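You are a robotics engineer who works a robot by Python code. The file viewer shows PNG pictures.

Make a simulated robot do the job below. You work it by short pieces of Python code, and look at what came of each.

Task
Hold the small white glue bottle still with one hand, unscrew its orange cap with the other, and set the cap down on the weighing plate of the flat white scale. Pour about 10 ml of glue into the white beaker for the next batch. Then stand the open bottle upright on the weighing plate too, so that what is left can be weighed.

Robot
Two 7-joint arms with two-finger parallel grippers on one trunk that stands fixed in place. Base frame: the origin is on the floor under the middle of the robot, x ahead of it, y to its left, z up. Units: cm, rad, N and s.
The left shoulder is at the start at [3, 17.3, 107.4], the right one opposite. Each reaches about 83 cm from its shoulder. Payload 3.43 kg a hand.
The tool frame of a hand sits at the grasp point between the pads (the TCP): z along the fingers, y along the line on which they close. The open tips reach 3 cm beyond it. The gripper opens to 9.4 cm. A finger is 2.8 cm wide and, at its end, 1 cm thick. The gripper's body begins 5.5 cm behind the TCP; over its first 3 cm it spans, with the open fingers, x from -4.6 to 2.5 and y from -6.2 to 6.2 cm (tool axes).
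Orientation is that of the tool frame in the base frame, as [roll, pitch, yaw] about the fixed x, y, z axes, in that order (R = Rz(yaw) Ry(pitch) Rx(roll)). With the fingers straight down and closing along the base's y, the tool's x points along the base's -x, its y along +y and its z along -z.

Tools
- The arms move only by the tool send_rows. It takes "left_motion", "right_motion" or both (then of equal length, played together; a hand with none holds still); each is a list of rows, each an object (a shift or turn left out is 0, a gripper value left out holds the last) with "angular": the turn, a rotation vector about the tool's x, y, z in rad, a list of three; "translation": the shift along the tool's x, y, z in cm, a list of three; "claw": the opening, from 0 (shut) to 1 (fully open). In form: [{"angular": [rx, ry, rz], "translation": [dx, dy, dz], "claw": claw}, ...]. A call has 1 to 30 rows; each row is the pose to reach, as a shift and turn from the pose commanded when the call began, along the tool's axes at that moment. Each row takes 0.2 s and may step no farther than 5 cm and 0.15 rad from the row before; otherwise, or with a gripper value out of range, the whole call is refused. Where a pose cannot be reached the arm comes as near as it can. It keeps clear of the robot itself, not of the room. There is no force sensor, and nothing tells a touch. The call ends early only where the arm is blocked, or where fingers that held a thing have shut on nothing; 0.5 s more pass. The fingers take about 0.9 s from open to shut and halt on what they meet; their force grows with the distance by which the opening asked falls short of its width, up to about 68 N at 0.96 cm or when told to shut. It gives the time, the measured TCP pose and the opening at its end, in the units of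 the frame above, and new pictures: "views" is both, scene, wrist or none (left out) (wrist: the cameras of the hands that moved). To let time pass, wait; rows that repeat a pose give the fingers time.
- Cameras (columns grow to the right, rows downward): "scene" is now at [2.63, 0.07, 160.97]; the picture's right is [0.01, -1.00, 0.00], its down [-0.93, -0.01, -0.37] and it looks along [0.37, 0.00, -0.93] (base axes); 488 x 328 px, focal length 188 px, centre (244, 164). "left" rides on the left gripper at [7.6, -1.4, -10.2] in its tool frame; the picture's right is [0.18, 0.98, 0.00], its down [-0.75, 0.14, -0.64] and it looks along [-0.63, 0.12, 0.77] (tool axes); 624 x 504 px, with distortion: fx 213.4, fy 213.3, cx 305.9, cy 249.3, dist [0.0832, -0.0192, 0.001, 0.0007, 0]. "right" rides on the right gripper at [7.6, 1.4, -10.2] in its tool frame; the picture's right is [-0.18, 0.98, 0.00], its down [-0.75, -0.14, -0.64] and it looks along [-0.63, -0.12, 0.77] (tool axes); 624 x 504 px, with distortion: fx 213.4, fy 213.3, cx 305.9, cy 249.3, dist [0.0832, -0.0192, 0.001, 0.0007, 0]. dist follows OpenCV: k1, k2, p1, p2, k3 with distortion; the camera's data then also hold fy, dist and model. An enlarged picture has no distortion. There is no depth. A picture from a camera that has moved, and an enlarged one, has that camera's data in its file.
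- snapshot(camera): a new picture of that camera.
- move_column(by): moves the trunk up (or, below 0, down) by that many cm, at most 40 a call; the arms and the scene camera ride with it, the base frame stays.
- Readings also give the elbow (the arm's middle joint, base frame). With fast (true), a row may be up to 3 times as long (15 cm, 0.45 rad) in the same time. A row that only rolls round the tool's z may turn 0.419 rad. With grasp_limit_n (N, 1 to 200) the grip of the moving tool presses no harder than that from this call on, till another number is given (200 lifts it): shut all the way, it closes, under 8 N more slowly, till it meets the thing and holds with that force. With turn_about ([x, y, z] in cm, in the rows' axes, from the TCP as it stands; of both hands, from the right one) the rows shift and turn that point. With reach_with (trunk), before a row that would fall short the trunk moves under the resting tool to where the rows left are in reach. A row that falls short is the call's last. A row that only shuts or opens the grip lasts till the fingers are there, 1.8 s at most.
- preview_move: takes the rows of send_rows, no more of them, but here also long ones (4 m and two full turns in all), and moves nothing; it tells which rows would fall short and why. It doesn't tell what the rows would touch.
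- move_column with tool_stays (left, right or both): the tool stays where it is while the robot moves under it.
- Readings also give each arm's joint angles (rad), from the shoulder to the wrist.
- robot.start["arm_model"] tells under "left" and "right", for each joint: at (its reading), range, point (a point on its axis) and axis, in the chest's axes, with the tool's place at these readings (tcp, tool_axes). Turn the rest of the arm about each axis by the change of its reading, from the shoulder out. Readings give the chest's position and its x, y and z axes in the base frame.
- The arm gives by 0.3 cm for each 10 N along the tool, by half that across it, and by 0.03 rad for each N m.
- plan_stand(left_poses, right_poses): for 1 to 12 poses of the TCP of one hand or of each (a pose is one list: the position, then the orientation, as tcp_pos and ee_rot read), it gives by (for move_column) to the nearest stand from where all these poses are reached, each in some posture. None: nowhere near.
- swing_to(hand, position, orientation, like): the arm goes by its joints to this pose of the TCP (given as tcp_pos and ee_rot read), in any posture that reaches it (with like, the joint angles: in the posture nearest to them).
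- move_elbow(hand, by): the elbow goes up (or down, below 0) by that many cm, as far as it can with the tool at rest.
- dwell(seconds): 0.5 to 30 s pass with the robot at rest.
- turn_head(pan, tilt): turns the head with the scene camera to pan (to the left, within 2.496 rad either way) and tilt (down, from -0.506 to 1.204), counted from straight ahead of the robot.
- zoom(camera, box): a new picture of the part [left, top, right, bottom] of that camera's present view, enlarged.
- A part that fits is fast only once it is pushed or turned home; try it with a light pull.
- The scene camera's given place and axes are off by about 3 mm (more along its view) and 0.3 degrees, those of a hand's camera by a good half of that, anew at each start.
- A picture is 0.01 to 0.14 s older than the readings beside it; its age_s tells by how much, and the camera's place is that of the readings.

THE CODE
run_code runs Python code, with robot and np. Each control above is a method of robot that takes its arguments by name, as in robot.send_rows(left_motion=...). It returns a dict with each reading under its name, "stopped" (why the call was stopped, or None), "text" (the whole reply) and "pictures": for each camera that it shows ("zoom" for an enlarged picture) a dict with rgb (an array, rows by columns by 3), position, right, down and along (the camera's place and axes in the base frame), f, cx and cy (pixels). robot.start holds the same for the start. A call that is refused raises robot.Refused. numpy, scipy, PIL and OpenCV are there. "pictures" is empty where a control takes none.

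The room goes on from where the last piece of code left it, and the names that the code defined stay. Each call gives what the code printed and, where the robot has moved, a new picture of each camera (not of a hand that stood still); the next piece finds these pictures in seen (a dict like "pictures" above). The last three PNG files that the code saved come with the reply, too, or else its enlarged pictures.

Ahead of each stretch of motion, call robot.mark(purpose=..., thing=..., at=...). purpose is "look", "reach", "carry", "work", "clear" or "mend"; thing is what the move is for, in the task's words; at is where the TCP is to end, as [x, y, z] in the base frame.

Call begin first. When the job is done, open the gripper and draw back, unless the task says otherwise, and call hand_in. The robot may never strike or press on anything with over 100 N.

Request:
begin()

```text
The code runs in /workdir/runs/start0.
clock: 0.0
left_tcp_pos: [41.6, 10.8, 107.38]
left_ee_rot: [3.14, 0.001, -3.14]
left_opening: 9.41
left_joint angles: [-0.38, 0.319, -0.063, 1.799, -0.342, 1.157, 0.478]
left_elbow: [15.81, 22.96, 136.72]
right_tcp_pos: [42.48, -23.09, 113.86]
right_ee_rot: [-3.14, 0.0, -3.141]
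right_opening: 9.42
right_joint angles: [-0.086, 0.206, 0.012, 1.602, -0.358, 1.381, 0.175]
right_elbow: [12.67, -27.09, 136.51]
trunk travel left (down, up): [-19.1, 21.9]
chest position: [0.1, -0.09, 107.41]
chest axes: [[1.0, 0.0, 0.0], [0.0, 1.0, 0.0], [0.0, 0.0, 1.0]]
head pan, tilt: [0.012, 1.194]
at 0 s; pictures: scene, right, left
```

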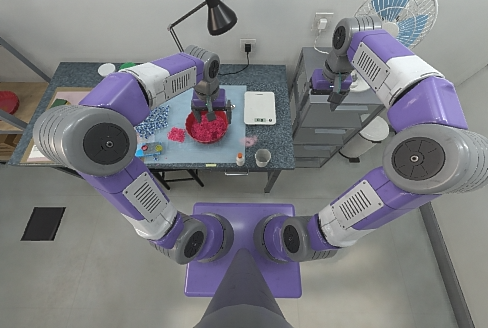

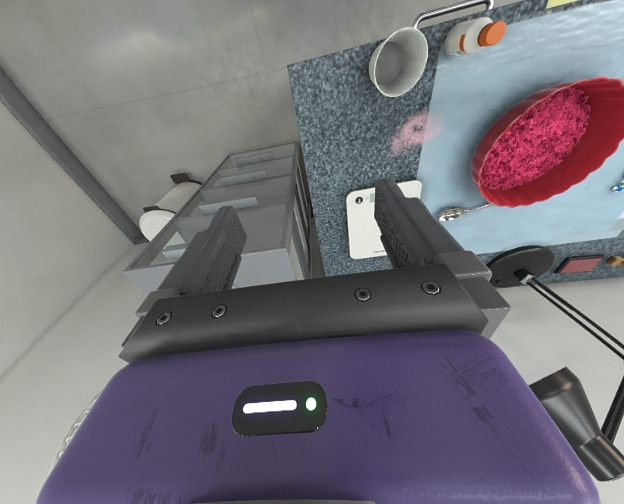

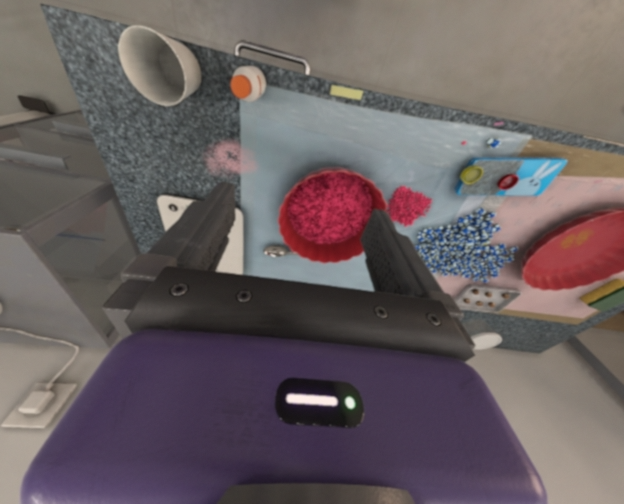

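```python
import json
from PIL import Image
s=robot.start
print(s.keys())
for k,v in s['pictures'].items():
    print(k,{a:b for a,b in v.items() if a!='rgb'})
print(s['arm_model'])
z=robot.zoom(camera='scene',box=[210,80,310,180])
print(z['text'])
print({a:b for a,b in z['pictures']['zoom'].items() if a!='rgb'}, z['pictures']['zoom']['rgb'].shape)
Z={}
Z['s1']=z['pictures']['zoom']
Z['s2']=robot.zoom(camera='scene',box=[225,135,280,185])['pictures']['zoom']
```

```text
dict_keys(['stopped', 'text', 'clock', 'left_tcp_pos', 'left_ee_rot', 'left_opening', 'left_joint angles', 'left_elbow', 'right_tcp_pos', 'right_ee_rot', 'right_opening', 'right_joint angles', 'right_elbow', 'trunk travel left (down, up)', 'chest position', 'chest axes', 'head pan, tilt', 'pictures', 'arm_model'])
scene {'position': array([2.6300e+00, 7.0000e-02, 1.6097e+02]), 'right': array([ 0.0123, -0.9999,  0.    ]), 'down': array([-0.9299, -0.0114, -0.3676]), 'along': array([ 0.3675,  0.0045, -0.93  ]), 'f': 188.0, 'cx': 244.0, 'cy': 164.0, 'age_s': 0.018}
right {'position': array([ 35.08, -21.69, 124.08]), 'right': array([ 0.1847,  0.9828, -0.001 ]), 'down': array([ 0.7541, -0.1412,  0.6414]), 'along': array([ 0.6302, -0.1192, -0.7672]), 'f': 213.4, 'cx': 305.9, 'cy': 249.3, 'fy': 213.3, 'dist': array([ 0.0832, -0.0192,  0.001 ,  0.0007,  0.    ]), 'model': 'radial', 'age_s': 0.037}
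left {'position': array([ 33.97,   9.18, 117.61]), 'right': array([-1.859e-01,  9.826e-01,  5.000e-04]), 'down': array([0.7534, 0.1421, 0.6421]), 'along': array([ 0.6308,  0.1198, -0.7667]), 'f': 213.4, 'cx': 305.9, 'cy': 249.3, 'fy': 213.3, 'dist': array([ 0.0832, -0.0192,  0.001 ,  0.0007,  0.    ]), 'model': 'radial', 'age_s': 0.041}
{'left': {'at': [-0.37978, 0.32009, -0.06301, 1.80013, -0.34191, 1.15733, 0.47857], 'range': [[-2.25147, 2.25147], [-1.46608, 2.05949], [-2.56563, 2.56563], [0.03491, 2.56563], [-2.86234, 2.86234], [-2.00713, 2.00713], [-3.00197, 3.00197]], 'point': [[3.0, 11.92, -14.85], [3.0, 17.34, 0.0], [5.83, 19.43, 9.01], [15.63, 22.95, 29.35], [25.11, 19.37, 28.59], [41.56, 10.83, 20.46], [41.57, 10.83, 13.46]], 'axis': [[0.0, 0.3429, 0.9394], [0.3707, 0.8724, -0.3185], [-0.2923, -0.2159, -0.9317], [0.3144, 0.8983, -0.3068], [-0.8131, 0.4217, 0.4014], [0.4605, 0.8877, 0.0002], [-0.0005, 0.0, 1.0]], 'slides': [False, False, False, False, False, False, False], 'tcp': [41.57, 10.84, -0.04], 'tool_axes': [[-1.0, -0.0001, -0.0005], [-0.0001, 1.0, 0.0], [0.0005, 0.0, -1.0]]}, 'right': {'at': [-0.0857, 0.20543, 0.01292, 1.60308, -0.35762, 1.38143, 0.17506], 'range': [[-2.25147, 2.25147], [-1.46608, 2.05949], [-2.56563, 2.56563], [0.03491, 2.56563], [-2.86234, 2.86234], [-2.00713, 2.00713], [-3.00197, 3.00197]], 'point': [[3.0, -11.92, -14.85], [3.0, -17.34, 0.0], [4.97, -20.43, 8.95], [13.01, -27.07, 29.28], [23.05, -26.55, 30.75], [42.62, -23.09, 26.94], [42.62, -23.09, 19.94]], 'axis': [[0.0, 0.3429, -0.9394], [-0.0856, 0.9359, 0.3416], [0.2032, -0.3193, 0.9256], [-0.0983, 0.9339, 0.3437], [0.9671, 0.171, -0.1882], [-0.1741, 0.9847, 0.0], [0.0001, 0.0, -1.0]], 'slides': [False, False, False, False, False, False, False], 'tcp': [42.63, -23.09, 6.44], 'tool_axes':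 [[-1.0, 0.0, -0.0001], [0.0, 1.0, 0.0], [0.0001, 0.0, -1.0]]}}
3.28 times; it has an f, cx and cy of its own
{'position': array([2.6300e+00, 7.0000e-02, 1.6097e+02]), 'right': array([ 0.0123, -0.9999,  0.    ]), 'down': array([-0.9299, -0.0114, -0.3676]), 'along': array([ 0.3675,  0.0045, -0.93  ]), 'f': 616.5, 'cx': 191.5, 'cy': 275.5, 'age_s': 0.018} (328, 488, 3)
at 0 s; pictures: 002_zoom.png, 003_zoom.png
```

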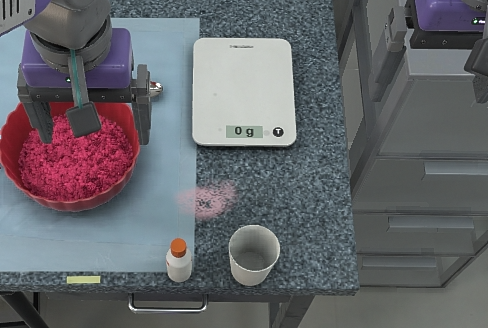

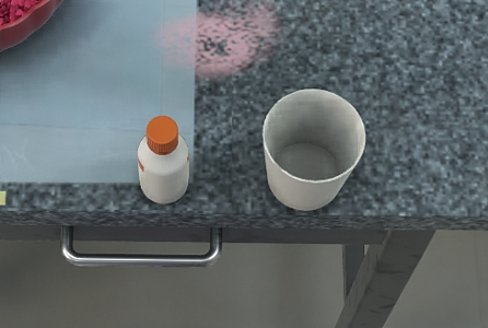

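```python
Z['r1']=robot.zoom(camera='right',box=[420,0,530,80])['pictures']['zoom']
Z['l1']=robot.zoom(camera='left',box=[200,40,300,130])['pictures']['zoom']
Z['s3']=robot.zoom(camera='scene',box=[226,143,256,173])['pictures']['zoom']
for k in ['r1','l1','s3']:
    print({a:b for a,b in Z[k].items() if a!='rgb'}, Z[k]['rgb'].shape)
```

```text
{'position': array([ 35.08, -21.69, 124.08]), 'right': array([ 0.1847,  0.9828, -0.001 ]), 'down': array([ 0.7541, -0.1412,  0.6414]), 'along': array([ 0.6302, -0.1192, -0.7672]), 'f': 1312.5, 'cx': -649.7, 'cy': 1446.5, 'age_s': 0.037} (503, 624, 3)
{'position': array([ 33.97,   9.18, 117.61]), 'right': array([-1.859e-01,  9.826e-01,  5.000e-04]), 'down': array([0.7534, 0.1421, 0.6421]), 'along': array([ 0.6308,  0.1198, -0.7667]), 'f': 1289.3, 'cx': 637.8, 'cy': 1199.3, 'age_s': 0.041} (503, 624, 3)
{'position': array([2.6300e+00, 7.0000e-02, 1.6097e+02]), 'right': array([ 0.0123, -0.9999,  0.    ]), 'down': array([-0.9299, -0.0114, -0.3676]), 'along': array([ 0.3675,  0.0045, -0.93  ]), 'f': 2055.0, 'cx': 276.8, 'cy': 229.6, 'age_s': 0.018} (328, 488, 3)
at 0 s; pictures: 004_zoom.png, 005_zoom.png, 006_zoom.png
```

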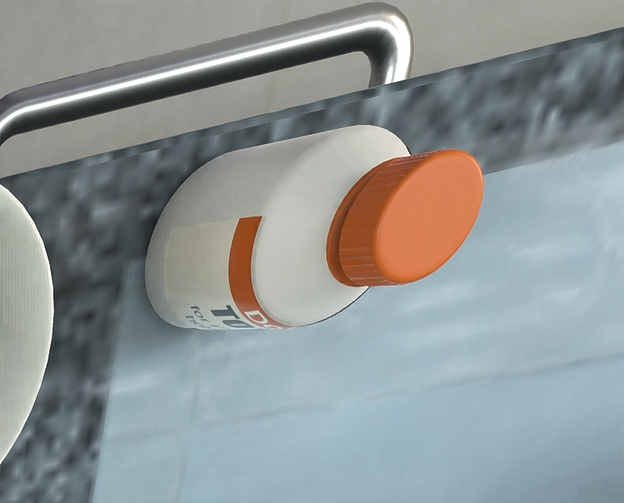

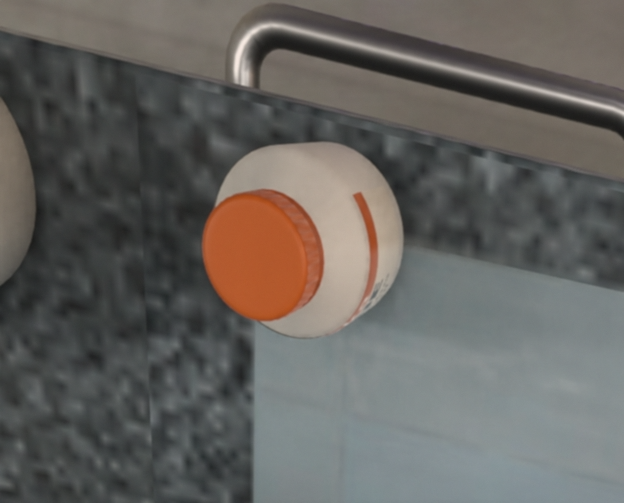

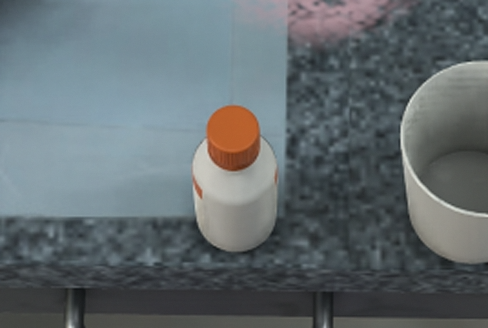

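```python
import cv2
from scipy.spatial.transform import Rotation as Rot
from scipy.optimize import least_squares
def ray(p,u,v):
    if 'dist' in p and p['dist'] is not None:
        K=np.array([[p['f'],0,p['cx']],[0,p['fy'],p['cy']],[0,0,1]])
        x,y=cv2.undistortPointsIter(np.array([[[u,v]]],float),K,np.array(p['dist']),None,None,(3,100,1e-9))[0,0]
    else:
        x=(u-p['cx'])/p['f'];y=(v-p['cy'])/p['f']
    d=x*np.array(p['right'])+y*np.array(p['down'])+np.array(p['along'])
    return np.array(p['position'],float),d/np.linalg.norm(d)
def proj(p,X):
    X=np.atleast_2d(np.array(X,float))-p['position']
    z=X@p['along'];x=X@p['right']/z;y=X@p['down']/z
    if 'dist' in p and p['dist'] is not None:
        k1,k2,p1,p2,k3=p['dist'];r2=x*x+y*y;k=1+k1*r2+k2*r2*r2+k3*r2**3
        x,y=x*k+2*p1*x*y+p2*(r2+2*x*x),y*k+p1*(r2+2*y*y)+2*p2*x*y
        return np.c_[x*p['f']+p['cx'],y*p['fy']+p['cy']]
    return np.c_[x*p['f']+p['cx'],y*p['f']+p['cy']]
def tri(obs):
    A=np.zeros((3,3));b=np.zeros(3);rs=[]
    for p,u,v in obs:
        o,d=ray(p,u,v);M=np.eye(3)-np.outer(d,d);A+=M;b+=M@o;rs.append((o,M))
    X=np.linalg.solve(A,b)
    return X,[round(float(np.linalg.norm(M@(X-o))),2) for o,M in rs]
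def onz(p,u,v,z):
    o,d=ray(p,u,v);return o+d*(z-o[2])/d[2]
np.set_printoptions(precision=3,suppress=True)
print(tri([(Z['r1'],430,216),(Z['l1'],255,256),(Z['s3'],233,129)]))
print(tri([(Z['r1'],430,216),(Z['l1'],255,256)]))
Z['r2']=robot.zoom(camera='right',box=[340,10,460,110])['pictures']['zoom']
Z['l2']=robot.zoom(camera='left',box=[100,10,220,120])['pictures']['zoom']
Z['s4']=robot.zoom(camera='scene',box=[248,143,278,173])['pictures']['zoom']
```

```text
(array([37.342,  2.041, 84.597]), [0.1, 0.31, 0.27])
(array([37.386,  1.865, 84.855]), [0.15, 0.15])
at 0 s; pictures: 007_zoom.png, 008_zoom.png, 009_zoom.png
```

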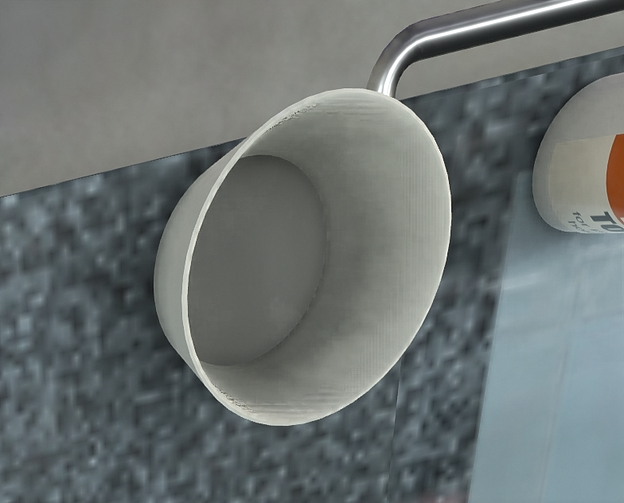

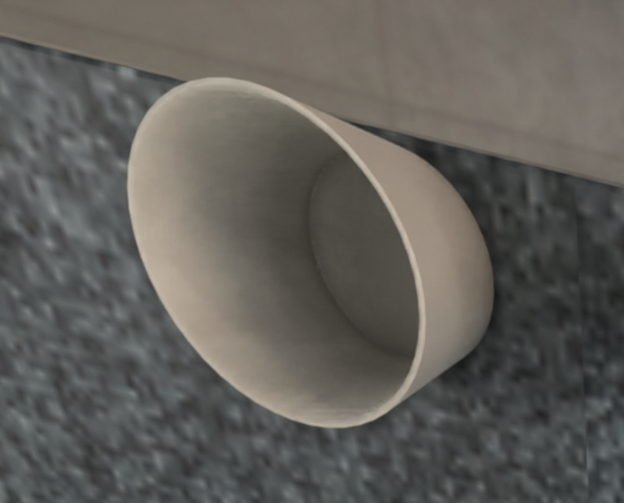

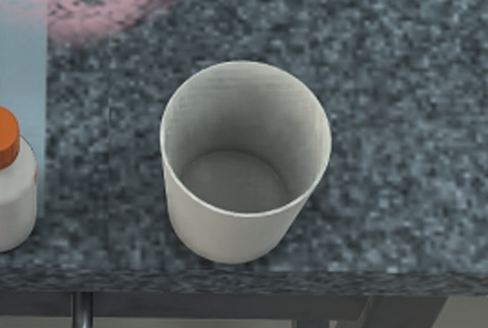

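```python
def fitcircle(obs,x0,fixz=None):
    def res(q):
        r=[]
        z=q[2] if fixz is None else fixz
        for p,pts in obs:
            for u,v in pts:
                X=onz(p,u,v,z);r.append(np.hypot(X[0]-q[0],X[1]-q[1])-q[3])
        return np.array(r)
    f=least_squares(res,x0);return f.x,np.abs(f.fun).max()
rim=[(Z['r2'],[(350,88),(451,210),(285,426),(183,305),(230,153),(410,345),(415,110),(205,390)]),
(Z['l2'],[(215,77),(127,185),(335,428),(425,315),(360,157),(185,335),(290,98),(400,402)]),
(Z['s4'],[(242,60),(160,137),(331,140),(247,217),(185,85),(310,85),(305,196),(186,193)])]
print('rim',fitcircle(rim,[37,-7,84,4]))
for o in rim: print(fitcircle([o],[37,-7,84,4],fixz=84))
cap=[(Z['r1'],[(455,150),(484,185),(400,283),(374,250),(400,180),(460,243)]),
(Z['l1'],[(203,250),(250,194),(307,265),(263,320)]),(Z['s3'],[(233,105),(207,130),(259,130),(233,154)])]
print('cap',fitcircle(cap,[37,2,84,1.3]))
for o in cap: print(fitcircle([o],[37,2,84,1.3],fixz=84.7))
# mat corner
print('mat corner',tri([(Z['r1'],127,262),(Z['s3'],283,220)]))
Z['r3']=robot.zoom(camera='right',box=[330,165,450,275])['pictures']['zoom']
Z['l3']=robot.zoom(camera='left',box=[140,175,260,285])['pictures']['zoom']
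Z['s5']=robot.zoom(camera='scene',box=[238,86,282,130])['pictures']['zoom']
```

```text
rim (array([38.053, -8.529, 82.477,  3.589]), np.float64(0.3086143939067547))
(array([37.819, -9.092, 84.   ,  3.486]), np.float64(0.07377484166646608))
(array([38.103, -7.943, 84.   ,  3.425]), np.float64(0.02441231957813672))
(array([37.224, -8.124, 83.641,  3.511]), np.float64(0.09838836222099756))
cap (array([37.347,  2.036, 84.496,  1.084]), np.float64(0.25937010394252513))
(array([37.247,  1.886, 84.   ,  1.062]), np.float64(0.02802399657213095))
(array([37.598,  1.842, 84.635,  1.057]), np.float64(0.0009316935841119367))
(array([37.132,  2.275, 84.   ,  1.076]), np.float64(0.017878990361232194))
mat corner (array([37.309,  0.175, 74.268]), [0.06, 0.06])
at 0 s; pictures: 010_zoom.png, 011_zoom.png, 012_zoom.png
```

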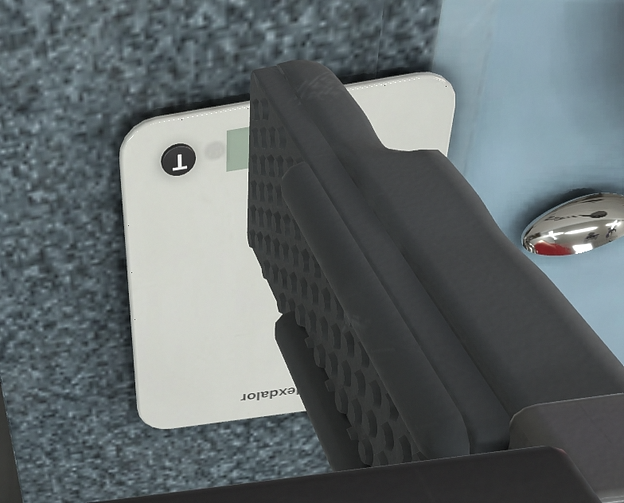

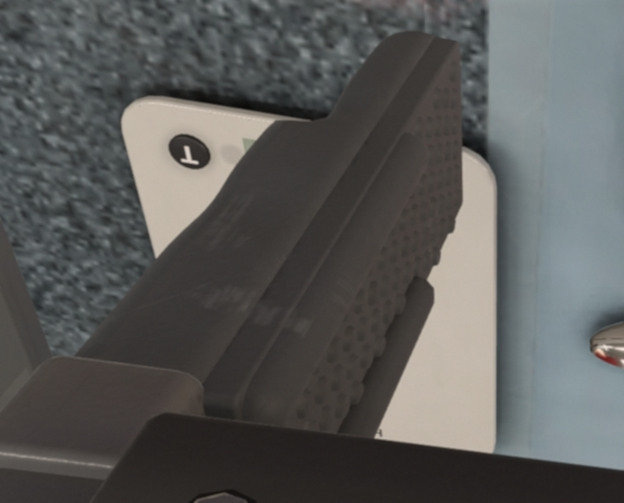

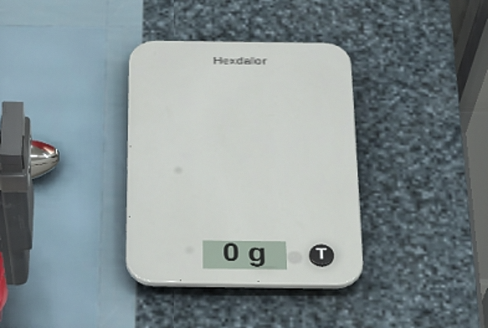

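```python
print('T',tri([(Z['r3'],178,160),(Z['l3'],189,152),(Z['s5'],321,255)]))
print('T',tri([(Z['r3'],178,160),(Z['l3'],189,152)]))
for u,v in [(130,42),(349,44),(362,286),(126,284),(203,240),(287,268)]:
    print(onz(Z['s5'],u,v,76.5))
Z['r4']=robot.zoom(camera='right',box=[260,35,340,105])['pictures']['zoom']
Z['l4']=robot.zoom(camera='left',box=[20,0,100,60])['pictures']['zoom']
Z['s6']=robot.zoom(camera='scene',box=[275,150,305,180])['pictures']['zoom']
```

```text
T (array([ 61.125, -13.503,  76.973]), [0.2, 0.28, 0.37])
T (array([ 61.17 , -13.68 ,  77.063]), [0.15, 0.15])
[80.367  0.617 76.5  ]
[ 80.379 -16.118  76.5  ]
[ 58.685 -16.026  76.5  ]
[58.645  0.664 76.5  ]
[62.418 -4.815 76.5  ]
[ 60.122 -10.768  76.5  ]
at 0 s; pictures: 013_zoom.png, 014_zoom.png, 015_zoom.png
```

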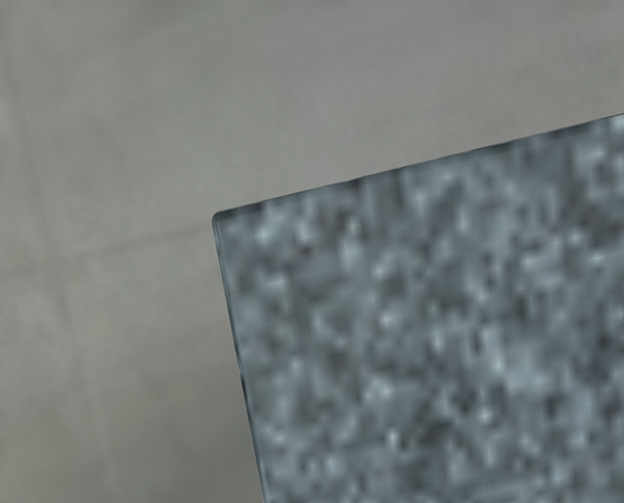

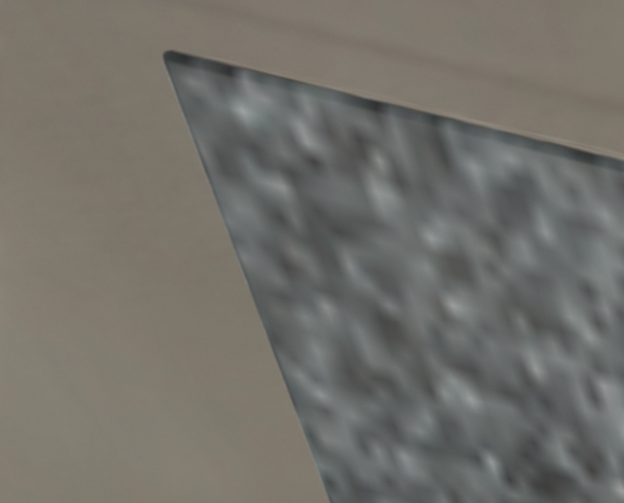

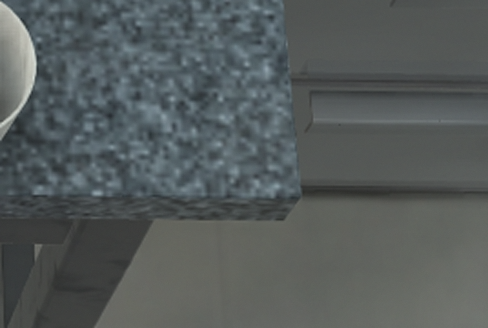

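```python
print('corner',tri([(Z['r4'],213,214),(Z['l4'],164,51),(Z['s6'],301,196)]))
print('corner',tri([(Z['r4'],213,214),(Z['l4'],164,51)]))
def adj(p,c):
    q=dict(p);B=np.c_[p['right'],p['down'],p['along']]
    B2=B@Rot.from_rotvec(c[3:]).as_matrix()
    q['position']=np.array(p['position'])+B@c[:3];q['right'],q['down'],q['along']=B2.T
    return q
pts={'corner':[('r4',213,214),('l4',164,51),('s6',301,196)],'T':[('r3',178,160),('l3',189,152),('s5',321,255)]}
circ={'rim':[('r2',rim[0][1]),('l2',rim[1][1]),('s4',rim[2][1])],'cap':[('r1',cap[0][1]),('l1',cap[1][1]),('s3',cap[2][1])]}
def ba():
    def unpack(x):
        return {'s':x[:6],'l':x[6:12],'r':x[12:18]}
    def res(x):
        C=unpack(x);r=[]
        r+=list(C['s']/np.array([.3,.3,.5,.005,.005,.005]))
        for k in 'lr': r+=list(C[k]/np.array([.2,.2,.3,.003,.003,.003]))
        i=18
        for n,o in pts.items():
            X=x[i:i+3];i+=3
            for k,u,v in o:
                oo,d=ray(adj(Z[k],C[k[0]]),u,v);r+=list(np.cross(X-oo,d)/.04)
        for n,o in circ.items():
            q=x[i:i+4];i+=4
            for k,P in o:
                p=adj(Z[k],C[k[0]])
                for u,v in P:
                    X=onz(p,u,v,q[2]);r.append((np.hypot(X[0]-q[0],X[1]-q[1])-q[3])/.06)
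        return np.array(r)
    x0=np.r_[np.zeros(18),np.concatenate([tri([(Z[k],u,v) for k,u,v in o])[0] for o in pts.values()]),[38,-8.5,82.5,3.6],[37.3,2,84.5,1.1]]
    f=least_squares(res,x0);cov=np.linalg.inv(f.jac.T@f.jac)
    print(f.cost);print(f.x[:18].reshape(3,6));print(f.x[18:]);print(np.sqrt(np.diag(cov))[18:])
    return unpack(f.x)
C=ba()
```

```text
corner (array([ 34.976, -24.814,  74.916]), [0.24, 0.27, 0.27])
corner (array([ 35.006, -24.957,  74.949]), [0.21, 0.21])
8.943356799379302
[[ 0.152 -0.044  0.018  0.002  0.003  0.004]
 [ 0.062 -0.042 -0.176  0.002 -0.     0.   ]
 [ 0.034  0.028  0.162 -0.001  0.001 -0.   ]]
[ 34.985 -24.925  75.083  61.11  -13.687  77.121  38.066  -8.678  82.645
   3.583  37.396   1.852  84.707   1.065]
[0.198 0.226 0.47  0.333 0.186 0.471 0.195 0.16  0.393 0.029 0.193 0.163
 0.386 0.018]
at 0 s; pictures: none, as the robot has not moved
```

```python
A={k:adj(v,C[k[0]]) for k,v in Z.items()}
def circle3(c,r,axis=(0,0,1),n=80):
    a=np.array(axis,float);a/=np.linalg.norm(a)
    e1=np.cross(a,[1,0,0] if abs(a[0])<.9 else [0,1,0]);e1/=np.linalg.norm(e1);e2=np.cross(a,e1)
    t=np.linspace(0,2*np.pi,n)
    return np.array(c)+r*(np.outer(np.cos(t),e1)+np.outer(np.sin(t),e2))
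def overlay(p,curves,name,scale=2):
    im=cv2.resize(np.ascontiguousarray(p['rgb']),None,fx=scale,fy=scale,interpolation=cv2.INTER_CUBIC)
    cols=[(0,255,0),(255,0,255),(0,200,255),(255,255,0),(255,0,0),(0,0,255)]
    for i,c in enumerate(curves):
        uv=(proj(p,c)+.5)*scale-.5
        cv2.polylines(im,[np.round(uv*16).astype(np.int32)],False,cols[i%6],1,cv2.LINE_AA,4)
    Image.fromarray(im).save(name)
bx,by=37.4,1.85
prof=[(75.1,1.85),(75.4,2.0),(81.3,2.0),(82.8,1.15),(83.2,1.15),(84.6,1.15)]
for k in ['r1','l1','s3']:
    overlay(A[k],[circle3([bx,by,z],r) for z,r in prof],k+'.png')
```

```text
at 0 s; pictures: r1.png, l1.png, s3.png
```

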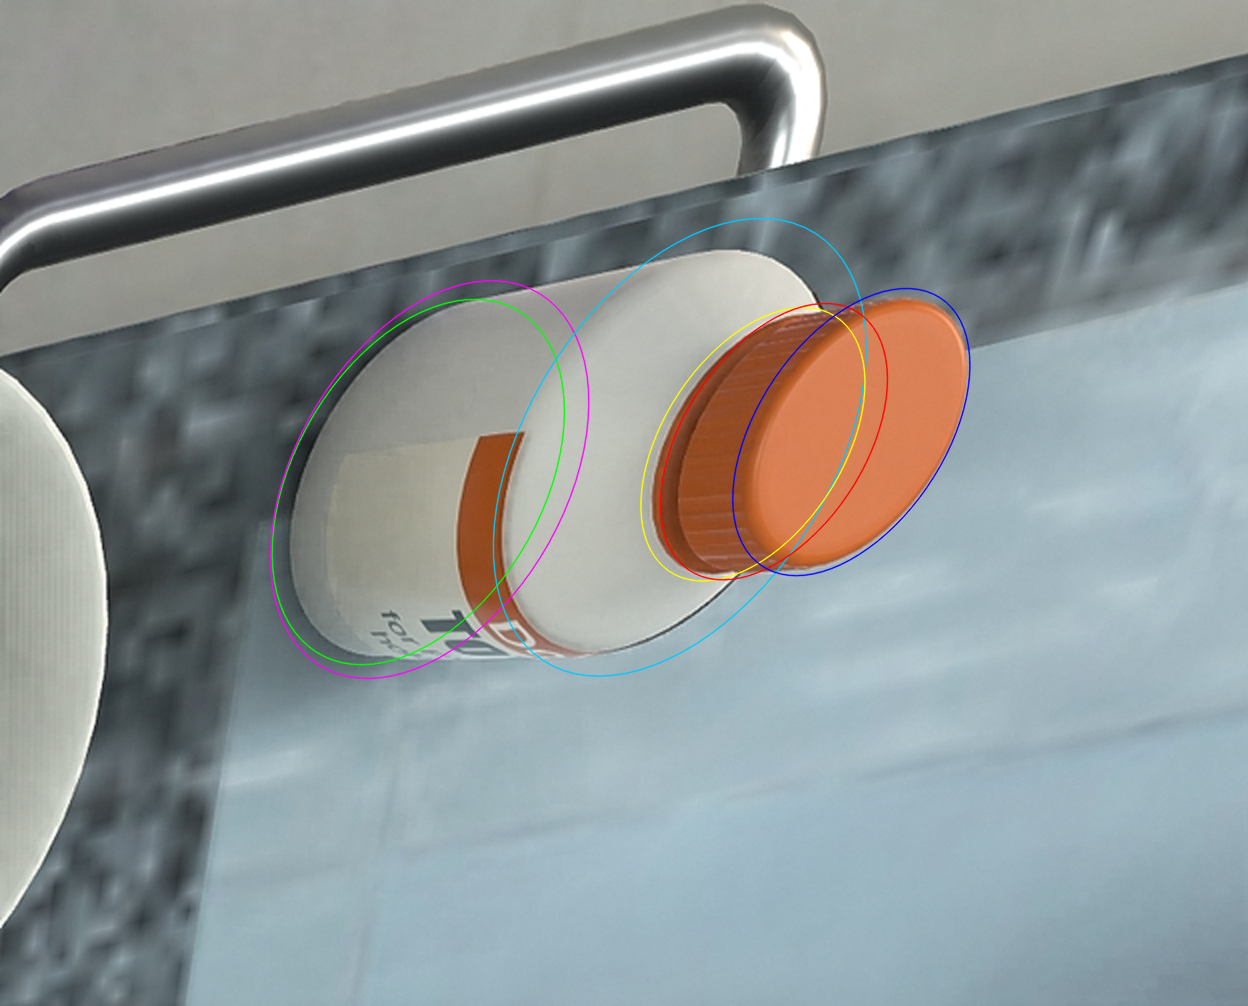

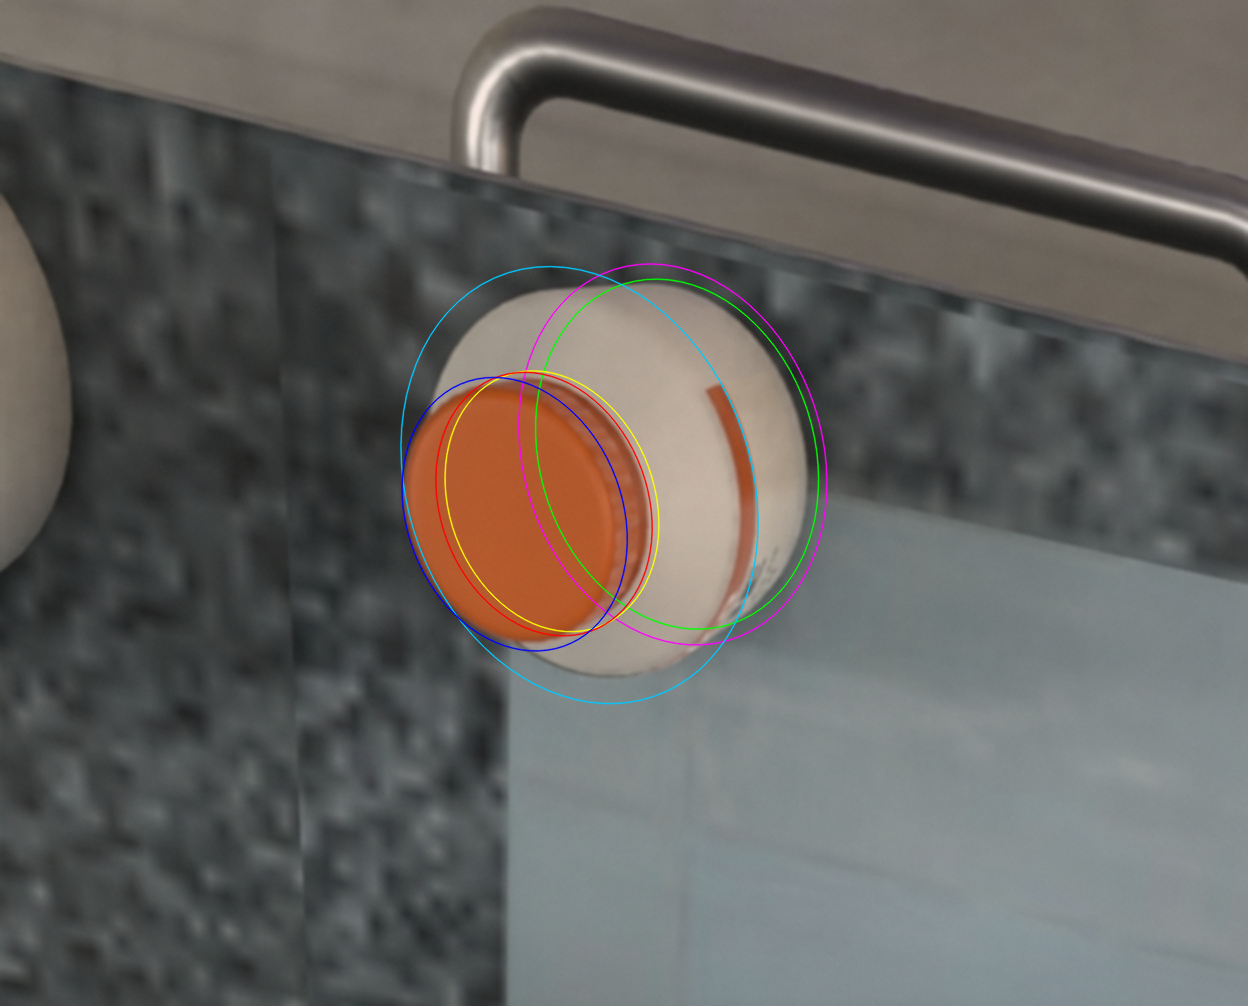

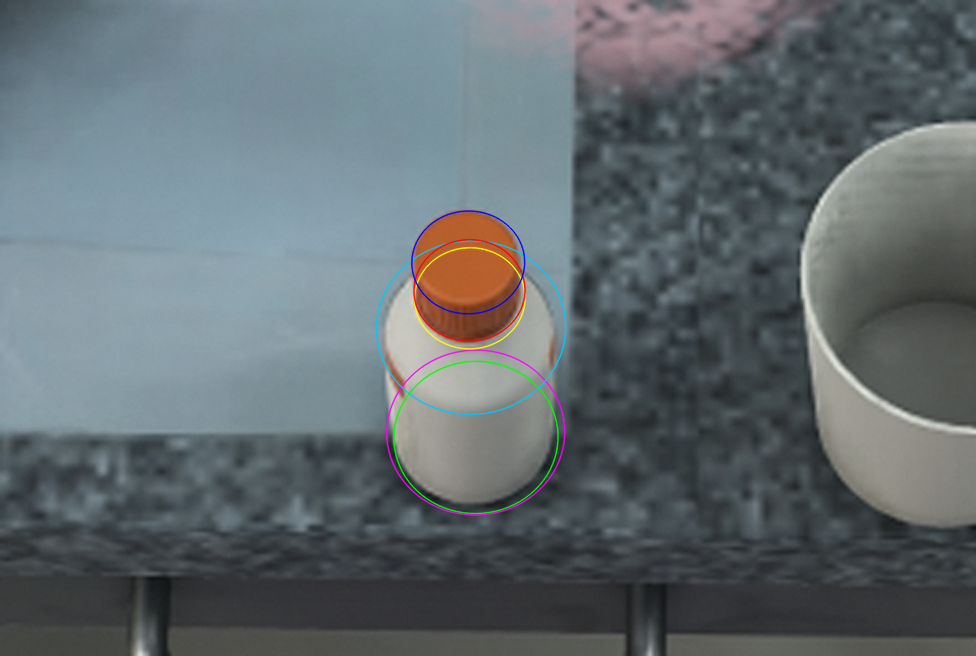

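```python
Z['s7']=robot.zoom(camera='scene',box=[175,70,245,150])['pictures']['zoom']
Z['s8']=robot.zoom(camera='scene',box=[300,55,370,120])['pictures']['zoom']
Z['r5']=robot.zoom(camera='right',box=[450,60,624,230])['pictures']['zoom']
Z['l5']=robot.zoom(camera='left',box=[250,150,410,280])['pictures']['zoom']
A={k:adj(v,C[k[0]]) for k,v in Z.items()}
def pose(r,h):
    return np.array(r[h+'_tcp_pos'],float),Rot.from_euler('xyz',r[h+'_ee_rot']).as_matrix()
def boxc(P,R,xr,yr,z):
    return np.array([P+R@np.array([x,y,z]) for x,y in [(xr[0],yr[0]),(xr[1],yr[0]),(xr[1],yr[1]),(xr[0],yr[1]),(xr[0],yr[0])]])
for k,h in [('s7','left'),('s8','right')]:
    P,R=pose(s,h)
    overlay(A[k],[boxc(P,R,(-4.6,2.5),(-6.2,6.2),-5.5),boxc(P,R,(-4.6,2.5),(-6.2,6.2),-8.5),boxc(P,R,(-1.4,1.4),(-4.7,4.7),3),circle3(s['pictures'][h]['position'],.5),circle3(P+R@[0,0,-13.5],4)],k+'.png',3)
Image.fromarray(np.hstack([Z['r5']['rgb'][:500],Z['l5']['rgb'][:500]])).save('bowl.png')
```

```text
at 0 s; pictures: s7.png, s8.png, bowl.png
```

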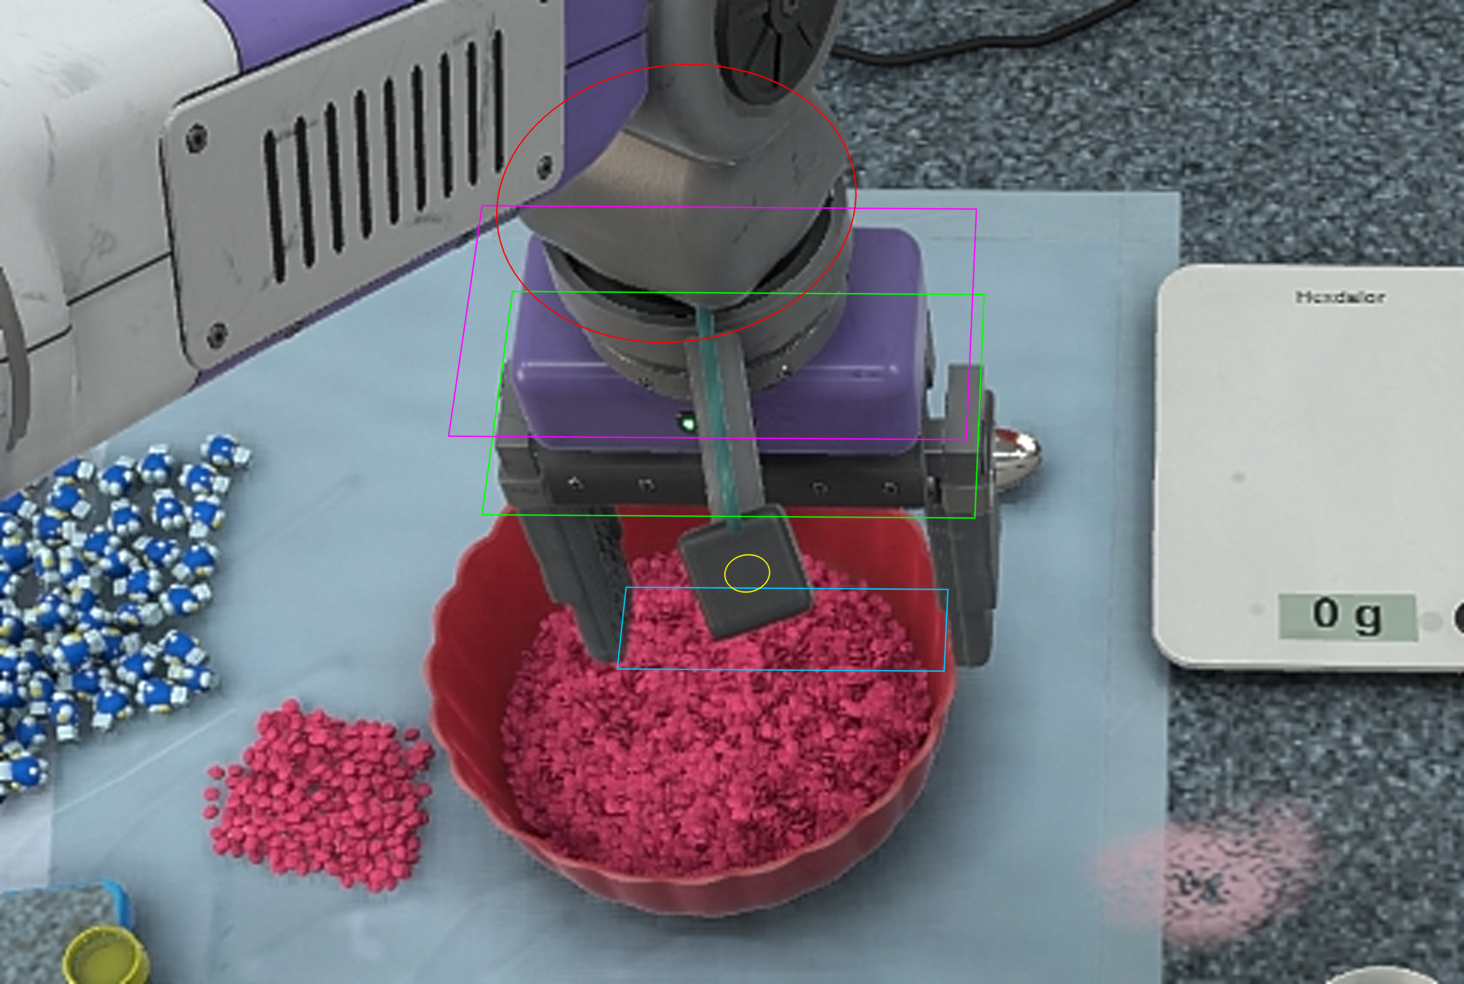

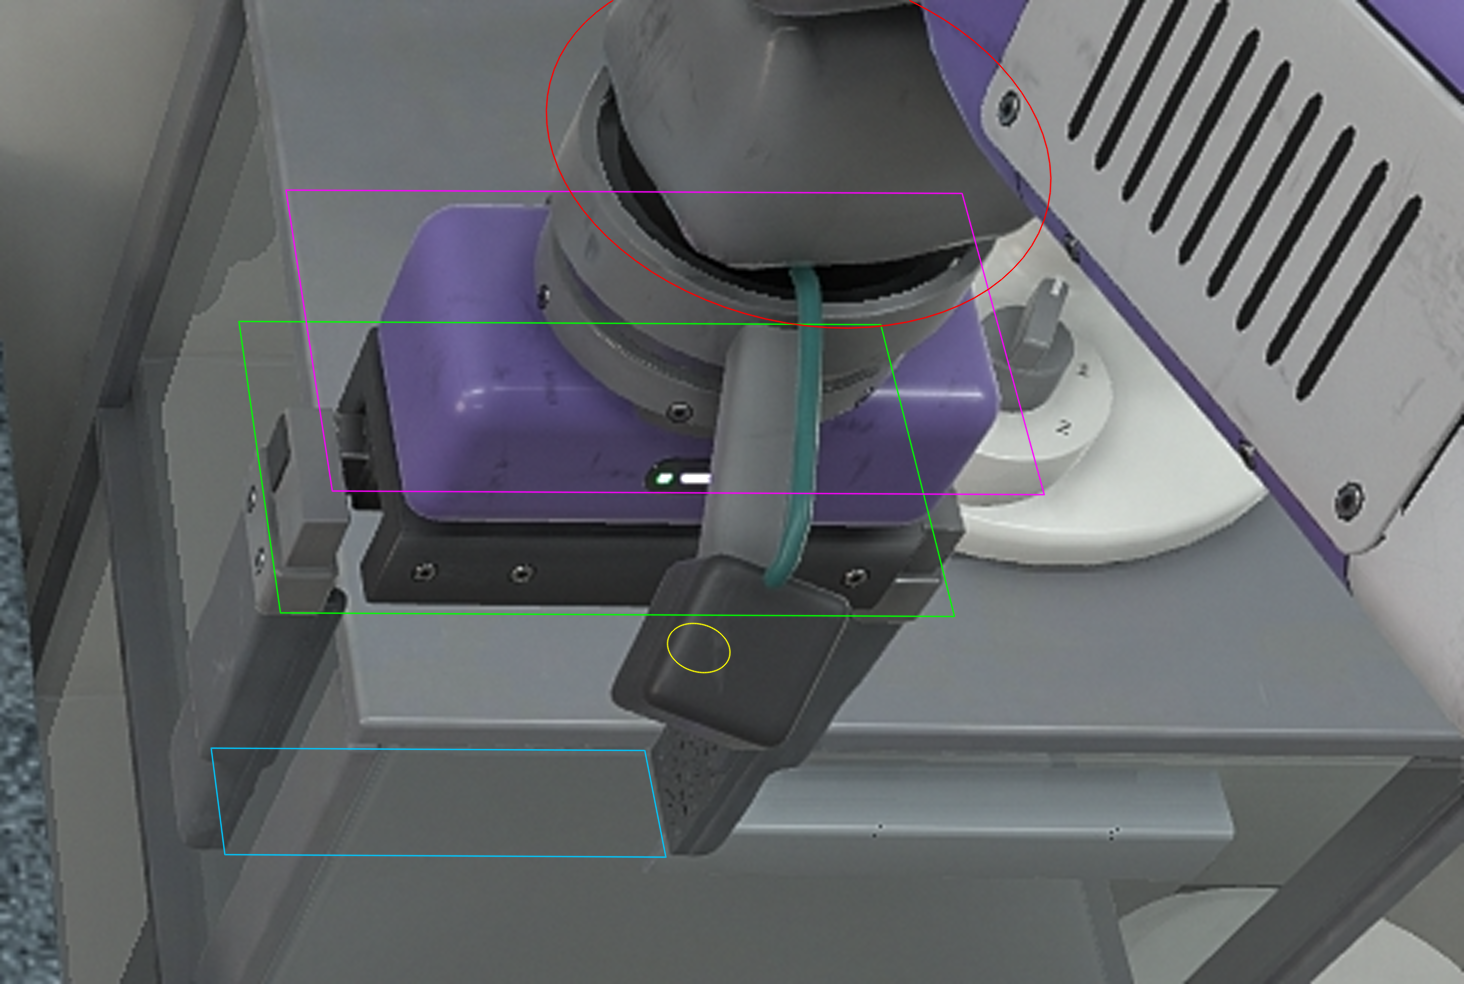

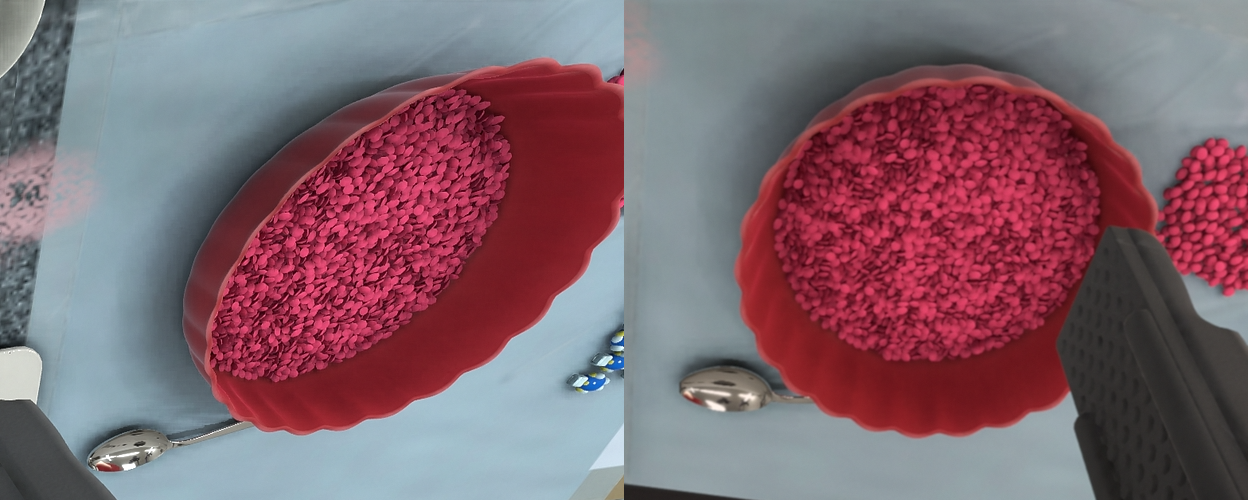

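```python
bowl=[(A['r5'],[(210,350),(240,260),(330,165),(460,80),(540,58),(600,240),(470,368),(350,425),(260,428)]),
(A['l5'],[(u-624,v) for u,v in [(735,265),(780,165),(930,78),(1080,112),(1157,215),(1040,408),(950,436),(850,420),(770,362)]]),
(A['s7'],[(u/3,v/3) for u,v in [(425,665),(460,790),(570,865),(700,885),(860,835),(955,690),(470,545)]])]
print(fitcircle(bowl,[55,15,83,10]))
AM=s['arm_model']
def fk(h,q,chest=np.array([0,0,107.41])):
    m=AM[h];R=np.eye(3);t=np.zeros(3);J=[]
    for i in range(7):
        p=np.array(m['point'][i]);a=np.array(m['axis'][i]);a=a/np.linalg.norm(a)
        J.append(R@p+t+chest)
        Ri=Rot.from_rotvec(a*(q[i]-m['at'][i])).as_matrix()
        t=R@(p-Ri@p)+t;R=R@Ri
    return R@np.array(m['tcp'])+t+chest,R@np.array(m['tool_axes']).T,np.array(J)
def ik(h,P,R,q0,cz=107.41,w=.02):
    rg=np.array(AM[h]['range']);q0=np.clip(q0,rg[:,0]+.021,rg[:,1]-.021)
    def res(q):
        p,r,_=fk(h,q,np.array([0,0,cz]))
        return np.r_[p-P,30*Rot.from_matrix(r@R.T).as_rotvec(),w*(q-q0)]
    f=least_squares(res,q0,bounds=(rg[:,0]+.02,rg[:,1]-.02))
    return f.x,np.linalg.norm(f.fun[:6])
def Rside(yaw,pitch):
    a=np.array([np.cos(yaw),np.sin(yaw),0]);z=a*np.cos(pitch)-np.array([0,0,1])*np.sin(pitch)
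    x=a*np.sin(pitch)+np.array([0,0,1])*np.cos(pitch)
    return np.c_[x,np.cross(z,x),z]
Rdown=np.diag([-1.,1,-1])
def Rz(a): return Rot.from_rotvec([0,0,a]).as_matrix()
def slerp(R0,R1,t): return R0@Rot.from_rotvec(t*Rot.from_matrix(R0.T@R1).as_rotvec()).as_matrix()
def track(h,q,P1,R1,cz=107.41,n=12):
    P0,R0,_=fk(h,q,np.array([0,0,cz]));e=0
    for t in np.linspace(0,1,n+1)[1:]:
        q,er=ik(h,P0+(np.array(P1)-P0)*t,slerp(R0,R1,t),q,cz);e=max(e,er)
    return q,e
d=np.radians
for cz in [107.41,100]:
  for yaw in [-20,-35,-50]:
    q,e=track('left',np.array(s['left_joint angles']),[36.6,2.5,79.4],Rside(d(yaw),d(17)),cz)
    print(cz,yaw,q,round(e,2),fk('left',q,np.array([0,0,cz]))[2][[3,4,5]].round(0).tolist())
  q,e=track('right',np.array(s['right_joint angles']),[37.4,1.85,86.4],Rdown,cz);print('R',q,e,fk('right',q,np.array([0,0,cz]))[2][[3,4,5]].round(0).tolist())
  for x in [64,65,66,67]:
    q2,e=track('right',q,[x,-12,80.3],Rdown,cz);print(x,q2,round(e,2))
```

```text
(array([56.143, 18.777, 81.41 , 10.634]), np.float64(0.5838149040056635))
107.41 -20 [ 1.287  1.908  0.613  2.444  2.498  1.174 -1.819] 0.34 [[13.0, 39.0, 85.0], [16.0, 29.0, 83.0], [18.0, 9.0, 85.0]]
107.41 -35 [ 0.549  1.355  0.219  2.429  2.45   1.369 -0.969] 0.0 [[31.0, 34.0, 105.0], [29.0, 27.0, 97.0], [21.0, 14.0, 85.0]]
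107.41 -50 [ 0.651  1.249  0.245  2.354  2.188  0.995 -0.861] 0.0 [[29.0, 37.0, 108.0], [29.0, 31.0, 99.0], [24.0, 18.0, 85.0]]
R [-0.494  0.801 -0.019  2.006 -0.565  0.576  0.994] 3.892344412151957e-06 [[26.0, -13.0, 130.0], [31.0, -7.0, 124.0], [37.0, 2.0, 107.0]]
64 [-0.019  1.437  0.099  0.554 -0.483  1.206  0.22 ] 0.0
65 [-0.035  1.59   0.087  0.228 -0.448  1.355  0.138] 0.14
66 [-0.034  1.589  0.084  0.228 -0.446  1.341  0.136] 0.96
67 [-0.033  1.588  0.089  0.228 -0.451  1.327  0.135] 1.78
100 -20 [ 1.326  2.039  0.805  2.546  2.681  1.21  -2.107] 3.53 [[12.0, 36.0, 75.0], [16.0, 27.0, 76.0], [20.0, 8.0, 83.0]]
100 -35 [ 1.264  1.685  0.849  2.546  2.842  0.869 -1.91 ] 1.87 [[15.0, 43.0, 84.0], [19.0, 34.0, 83.0], [22.0, 14.0, 84.0]]
100 -50 [ 0.407  0.973  0.152  2.529  2.282  1.116 -0.676] 0.0 [[29.0, 33.0, 111.0], [30.0, 28.0, 102.0], [24.0, 18.0, 85.0]]
R [-0.478  0.636  0.072  1.981 -0.497  0.777  0.941] 3.26615691964404e-06 [[22.0, -16.0, 126.0], [29.0, -10.0, 121.0], [37.0, 2.0, 107.0]]
64 [-0.06   1.293  0.092  0.617 -0.456  1.294  0.227] 0.0
65 [-0.068  1.407  0.097  0.38  -0.451  1.406  0.172] 0.0
66 [-0.075  1.479  0.082  0.228 -0.433  1.463  0.134] 0.68
67 [-0.073  1.478  0.086  0.228 -0.438  1.448  0.134] 1.5
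at 0 s; pictures: none, as the robot has not moved
```

```python
CMD={h:pose(s,h) for h in ['left','right']}
def rows_of(h,poses):
    P0,R0=CMD[h];out=[]
    for p in poses:
        r={'translation':(R0.T@(np.array(p[0])-P0)).tolist(),'angular':Rot.from_matrix(R0.T@p[1]).as_rotvec().tolist()}
        if len(p)>2 and p[2] is not None: r['claw']=float(p[2])
        out.append(r)
    return out
def ease(n,a=.25):
    t=(np.arange(n)+.5)/n;v=np.minimum(1,np.minimum(t,1-t)/a);return np.cumsum(v)/v.sum()
def bez(pts,t):
    pts=[np.array(p,float) for p in pts]
    while len(pts)>1: pts=[a+(b-a)*t for a,b in zip(pts,pts[1:])]
    return pts[0]
def path(h,ctrl,R1,n,c0=None,c1=None,start=None,a=.25):
    P0,R0=start or CMD[h]
    return [(bez([P0]+list(ctrl),t),slerp(R0,R1,t),None if c1 is None else c0+(c1-c0)*t) for t in ease(n,a)]
def steps(h,poses):
    P,R=CMD[h];m=[0,0]
    for p in poses:
        m=[max(m[0],np.linalg.norm(p[0]-P)),max(m[1],Rot.from_matrix(R.T@p[1]).magnitude())];P,R=p[0],p[1]
    return np.round(m,3)
def go(left=None,right=None,show=True,**kw):
    global last
    if left: kw['left_motion']=rows_of('left',left)
    if right: kw['right_motion']=rows_of('right',right)
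    r=robot.send_rows(**kw);last=r
    for h,p in [('left',left),('right',right)]:
        if p: CMD[h]=(np.array(p[-1][0],float),p[-1][1])
    if show or r['stopped']: print(r['text'])
    for h in CMD:
        P,R=pose(r,h);print(h,'err',P-CMD[h][0],Rot.from_matrix(R@CMD[h][1].T).as_rotvec())
    return r
YAW=d(-45);TH=d(15)
RG=Rside(YAW,TH);G=np.array([37.4,1.85,78.9]);PG=G-1.3*RG[:,2]
Ppre=PG-5.5*RG[:,2]
L1=path('left',[[33,10,97],Ppre],RG,24,1,.7)
RC=Rdown@Rz(1.8)
R1=path('right',[[41,-20,105],[39,-6,98]],RC,24,1,.5)
print(steps('left',L1),steps('right',R1))
print(robot.preview_move(left_motion=rows_of('left',L1),right_motion=rows_of('right',R1))['text'])
av=np.array([np.cos(YAW),np.sin(YAW),0])
Rp=Rot.from_rotvec(av*d(95)).as_matrix()@RG
full=L1[1::2]+[(PG,RG),(PG+[1,1,6],RG),(np.array([41,-3.5,85]),slerp(RG,Rp,.5)),(np.array([41.5,-3.5,87]),Rp),(np.array([42,-2,86]),RG),(np.array([70,-5,86]),Rside(d(-25),TH)),(np.array([70,-5,81.3]),Rside(d(-25),TH))]
pv=robot.preview_move(left_motion=rows_of('left',full));print(pv)
q=np.array(s['left_joint angles'])
for p in full:
    q,e=track('left',q,p[0],p[1],n=4);print(q,round(e,2),fk('left',q)[2][[3,5]].round(0).tolist())
```

```text
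[1.731 0.14 ] [1.567 0.1  ]
every row is in reach
{'stopped': None, 'text': 'left hand would fall short: row 18 (row 18: joint 5 at its end (1 is at the shoulder); short by 0.7 cm and 0.017 rad; another posture of the arm reaches the last pose; with reach_with the robot looks for a place from which the rows are in reach)', 'left hand would fall short': 'row 18 (row 18: joint 5 at its end (1 is at the shoulder); short by 0.7 cm and 0.017 rad; another posture of the arm reaches the last pose; with reach_with the robot looks for a place from which the rows are in reach)', 'pictures': {}}
[-0.37   0.316 -0.066  1.814 -0.314  1.142  0.495] 0.0 [[16.0, 23.0, 137.0], [41.0, 11.0, 127.0]]
[-0.333  0.299 -0.075  1.864 -0.224  1.088  0.527] 0.0 [[15.0, 24.0, 137.0], [41.0, 13.0, 126.0]]
[-0.263  0.276 -0.088  1.956 -0.065  0.986  0.553] 0.0 [[15.0, 25.0, 137.0], [40.0, 16.0, 124.0]]
[-0.163  0.263 -0.096  2.079  0.155  0.851  0.523] 0.0 [[15.0, 26.0, 136.0], [38.0, 19.0, 120.0]]
[-0.032  0.275 -0.078  2.206  0.434  0.721  0.401] 0.0 [[15.0, 28.0, 136.0], [36.0, 22.0, 115.0]]
[ 0.143  0.327 -0.017  2.328  0.797  0.624  0.161] 0.0 [[17.0, 29.0, 134.0], [33.0, 24.0, 110.0]]
[ 0.336  0.434  0.064  2.433  1.236  0.595 -0.19 ] 0.0 [[19.0, 32.0, 132.0], [30.0, 25.0, 105.0]]
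[ 0.464  0.603  0.08   2.508  1.652  0.694 -0.548] 0.0 [[22.0, 34.0, 127.0], [27.0, 25.0, 99.0]]
[ 0.552  0.826  0.065  2.538  1.913  0.893 -0.768] 0.0 [[25.0, 37.0, 121.0], [23.0, 24.0, 94.0]]
[ 0.632  1.038  0.074  2.523  2.029  1.071 -0.857] 0.0 [[27.0, 38.0, 114.0], [21.0, 22.0, 89.0]]
[ 0.683  1.169  0.087  2.497  2.07   1.168 -0.881] 0.0 [[27.0, 39.0, 110.0], [19.0, 21.0, 87.0]]
[ 0.7    1.212  0.092  2.485  2.081  1.198 -0.885] 0.0 [[27.0, 39.0, 108.0], [19.0, 21.0, 86.0]]
[ 0.602  1.291  0.188  2.367  2.226  1.165 -0.874] 0.0 [[30.0, 36.0, 107.0], [23.0, 17.0, 85.0]]
[ 0.589  1.079  0.26   2.494  2.296  1.111 -0.812] 0.0 [[28.0, 36.0, 113.0], [24.0, 18.0, 91.0]]
[ 0.169  1.269  0.23   2.372  2.68   1.528 -1.597] 0.0 [[34.0, 24.0, 112.0], [24.0, 8.0, 89.0]]
[-0.088  1.32   0.034  2.323  2.725  1.868 -2.189] 0.0 [[35.0, 16.0, 113.0], [24.0, 7.0, 87.0]]
[ 0.476  1.15   0.42   2.362  2.523  1.033 -0.858] 0.0 [[31.0, 33.0, 113.0], [28.0, 12.0, 91.0]]
[-0.067  1.332  0.121  1.303  2.842  0.658 -0.303] 0.56 [[35.0, 16.0, 112.0], [52.0, 4.0, 91.0]]
[-0.055  1.454  0.109  1.208  2.834  0.687 -0.304] 0.0 [[35.0, 15.0, 108.0], [52.0, 3.0, 87.0]]
at 0 s; pictures: scene
```

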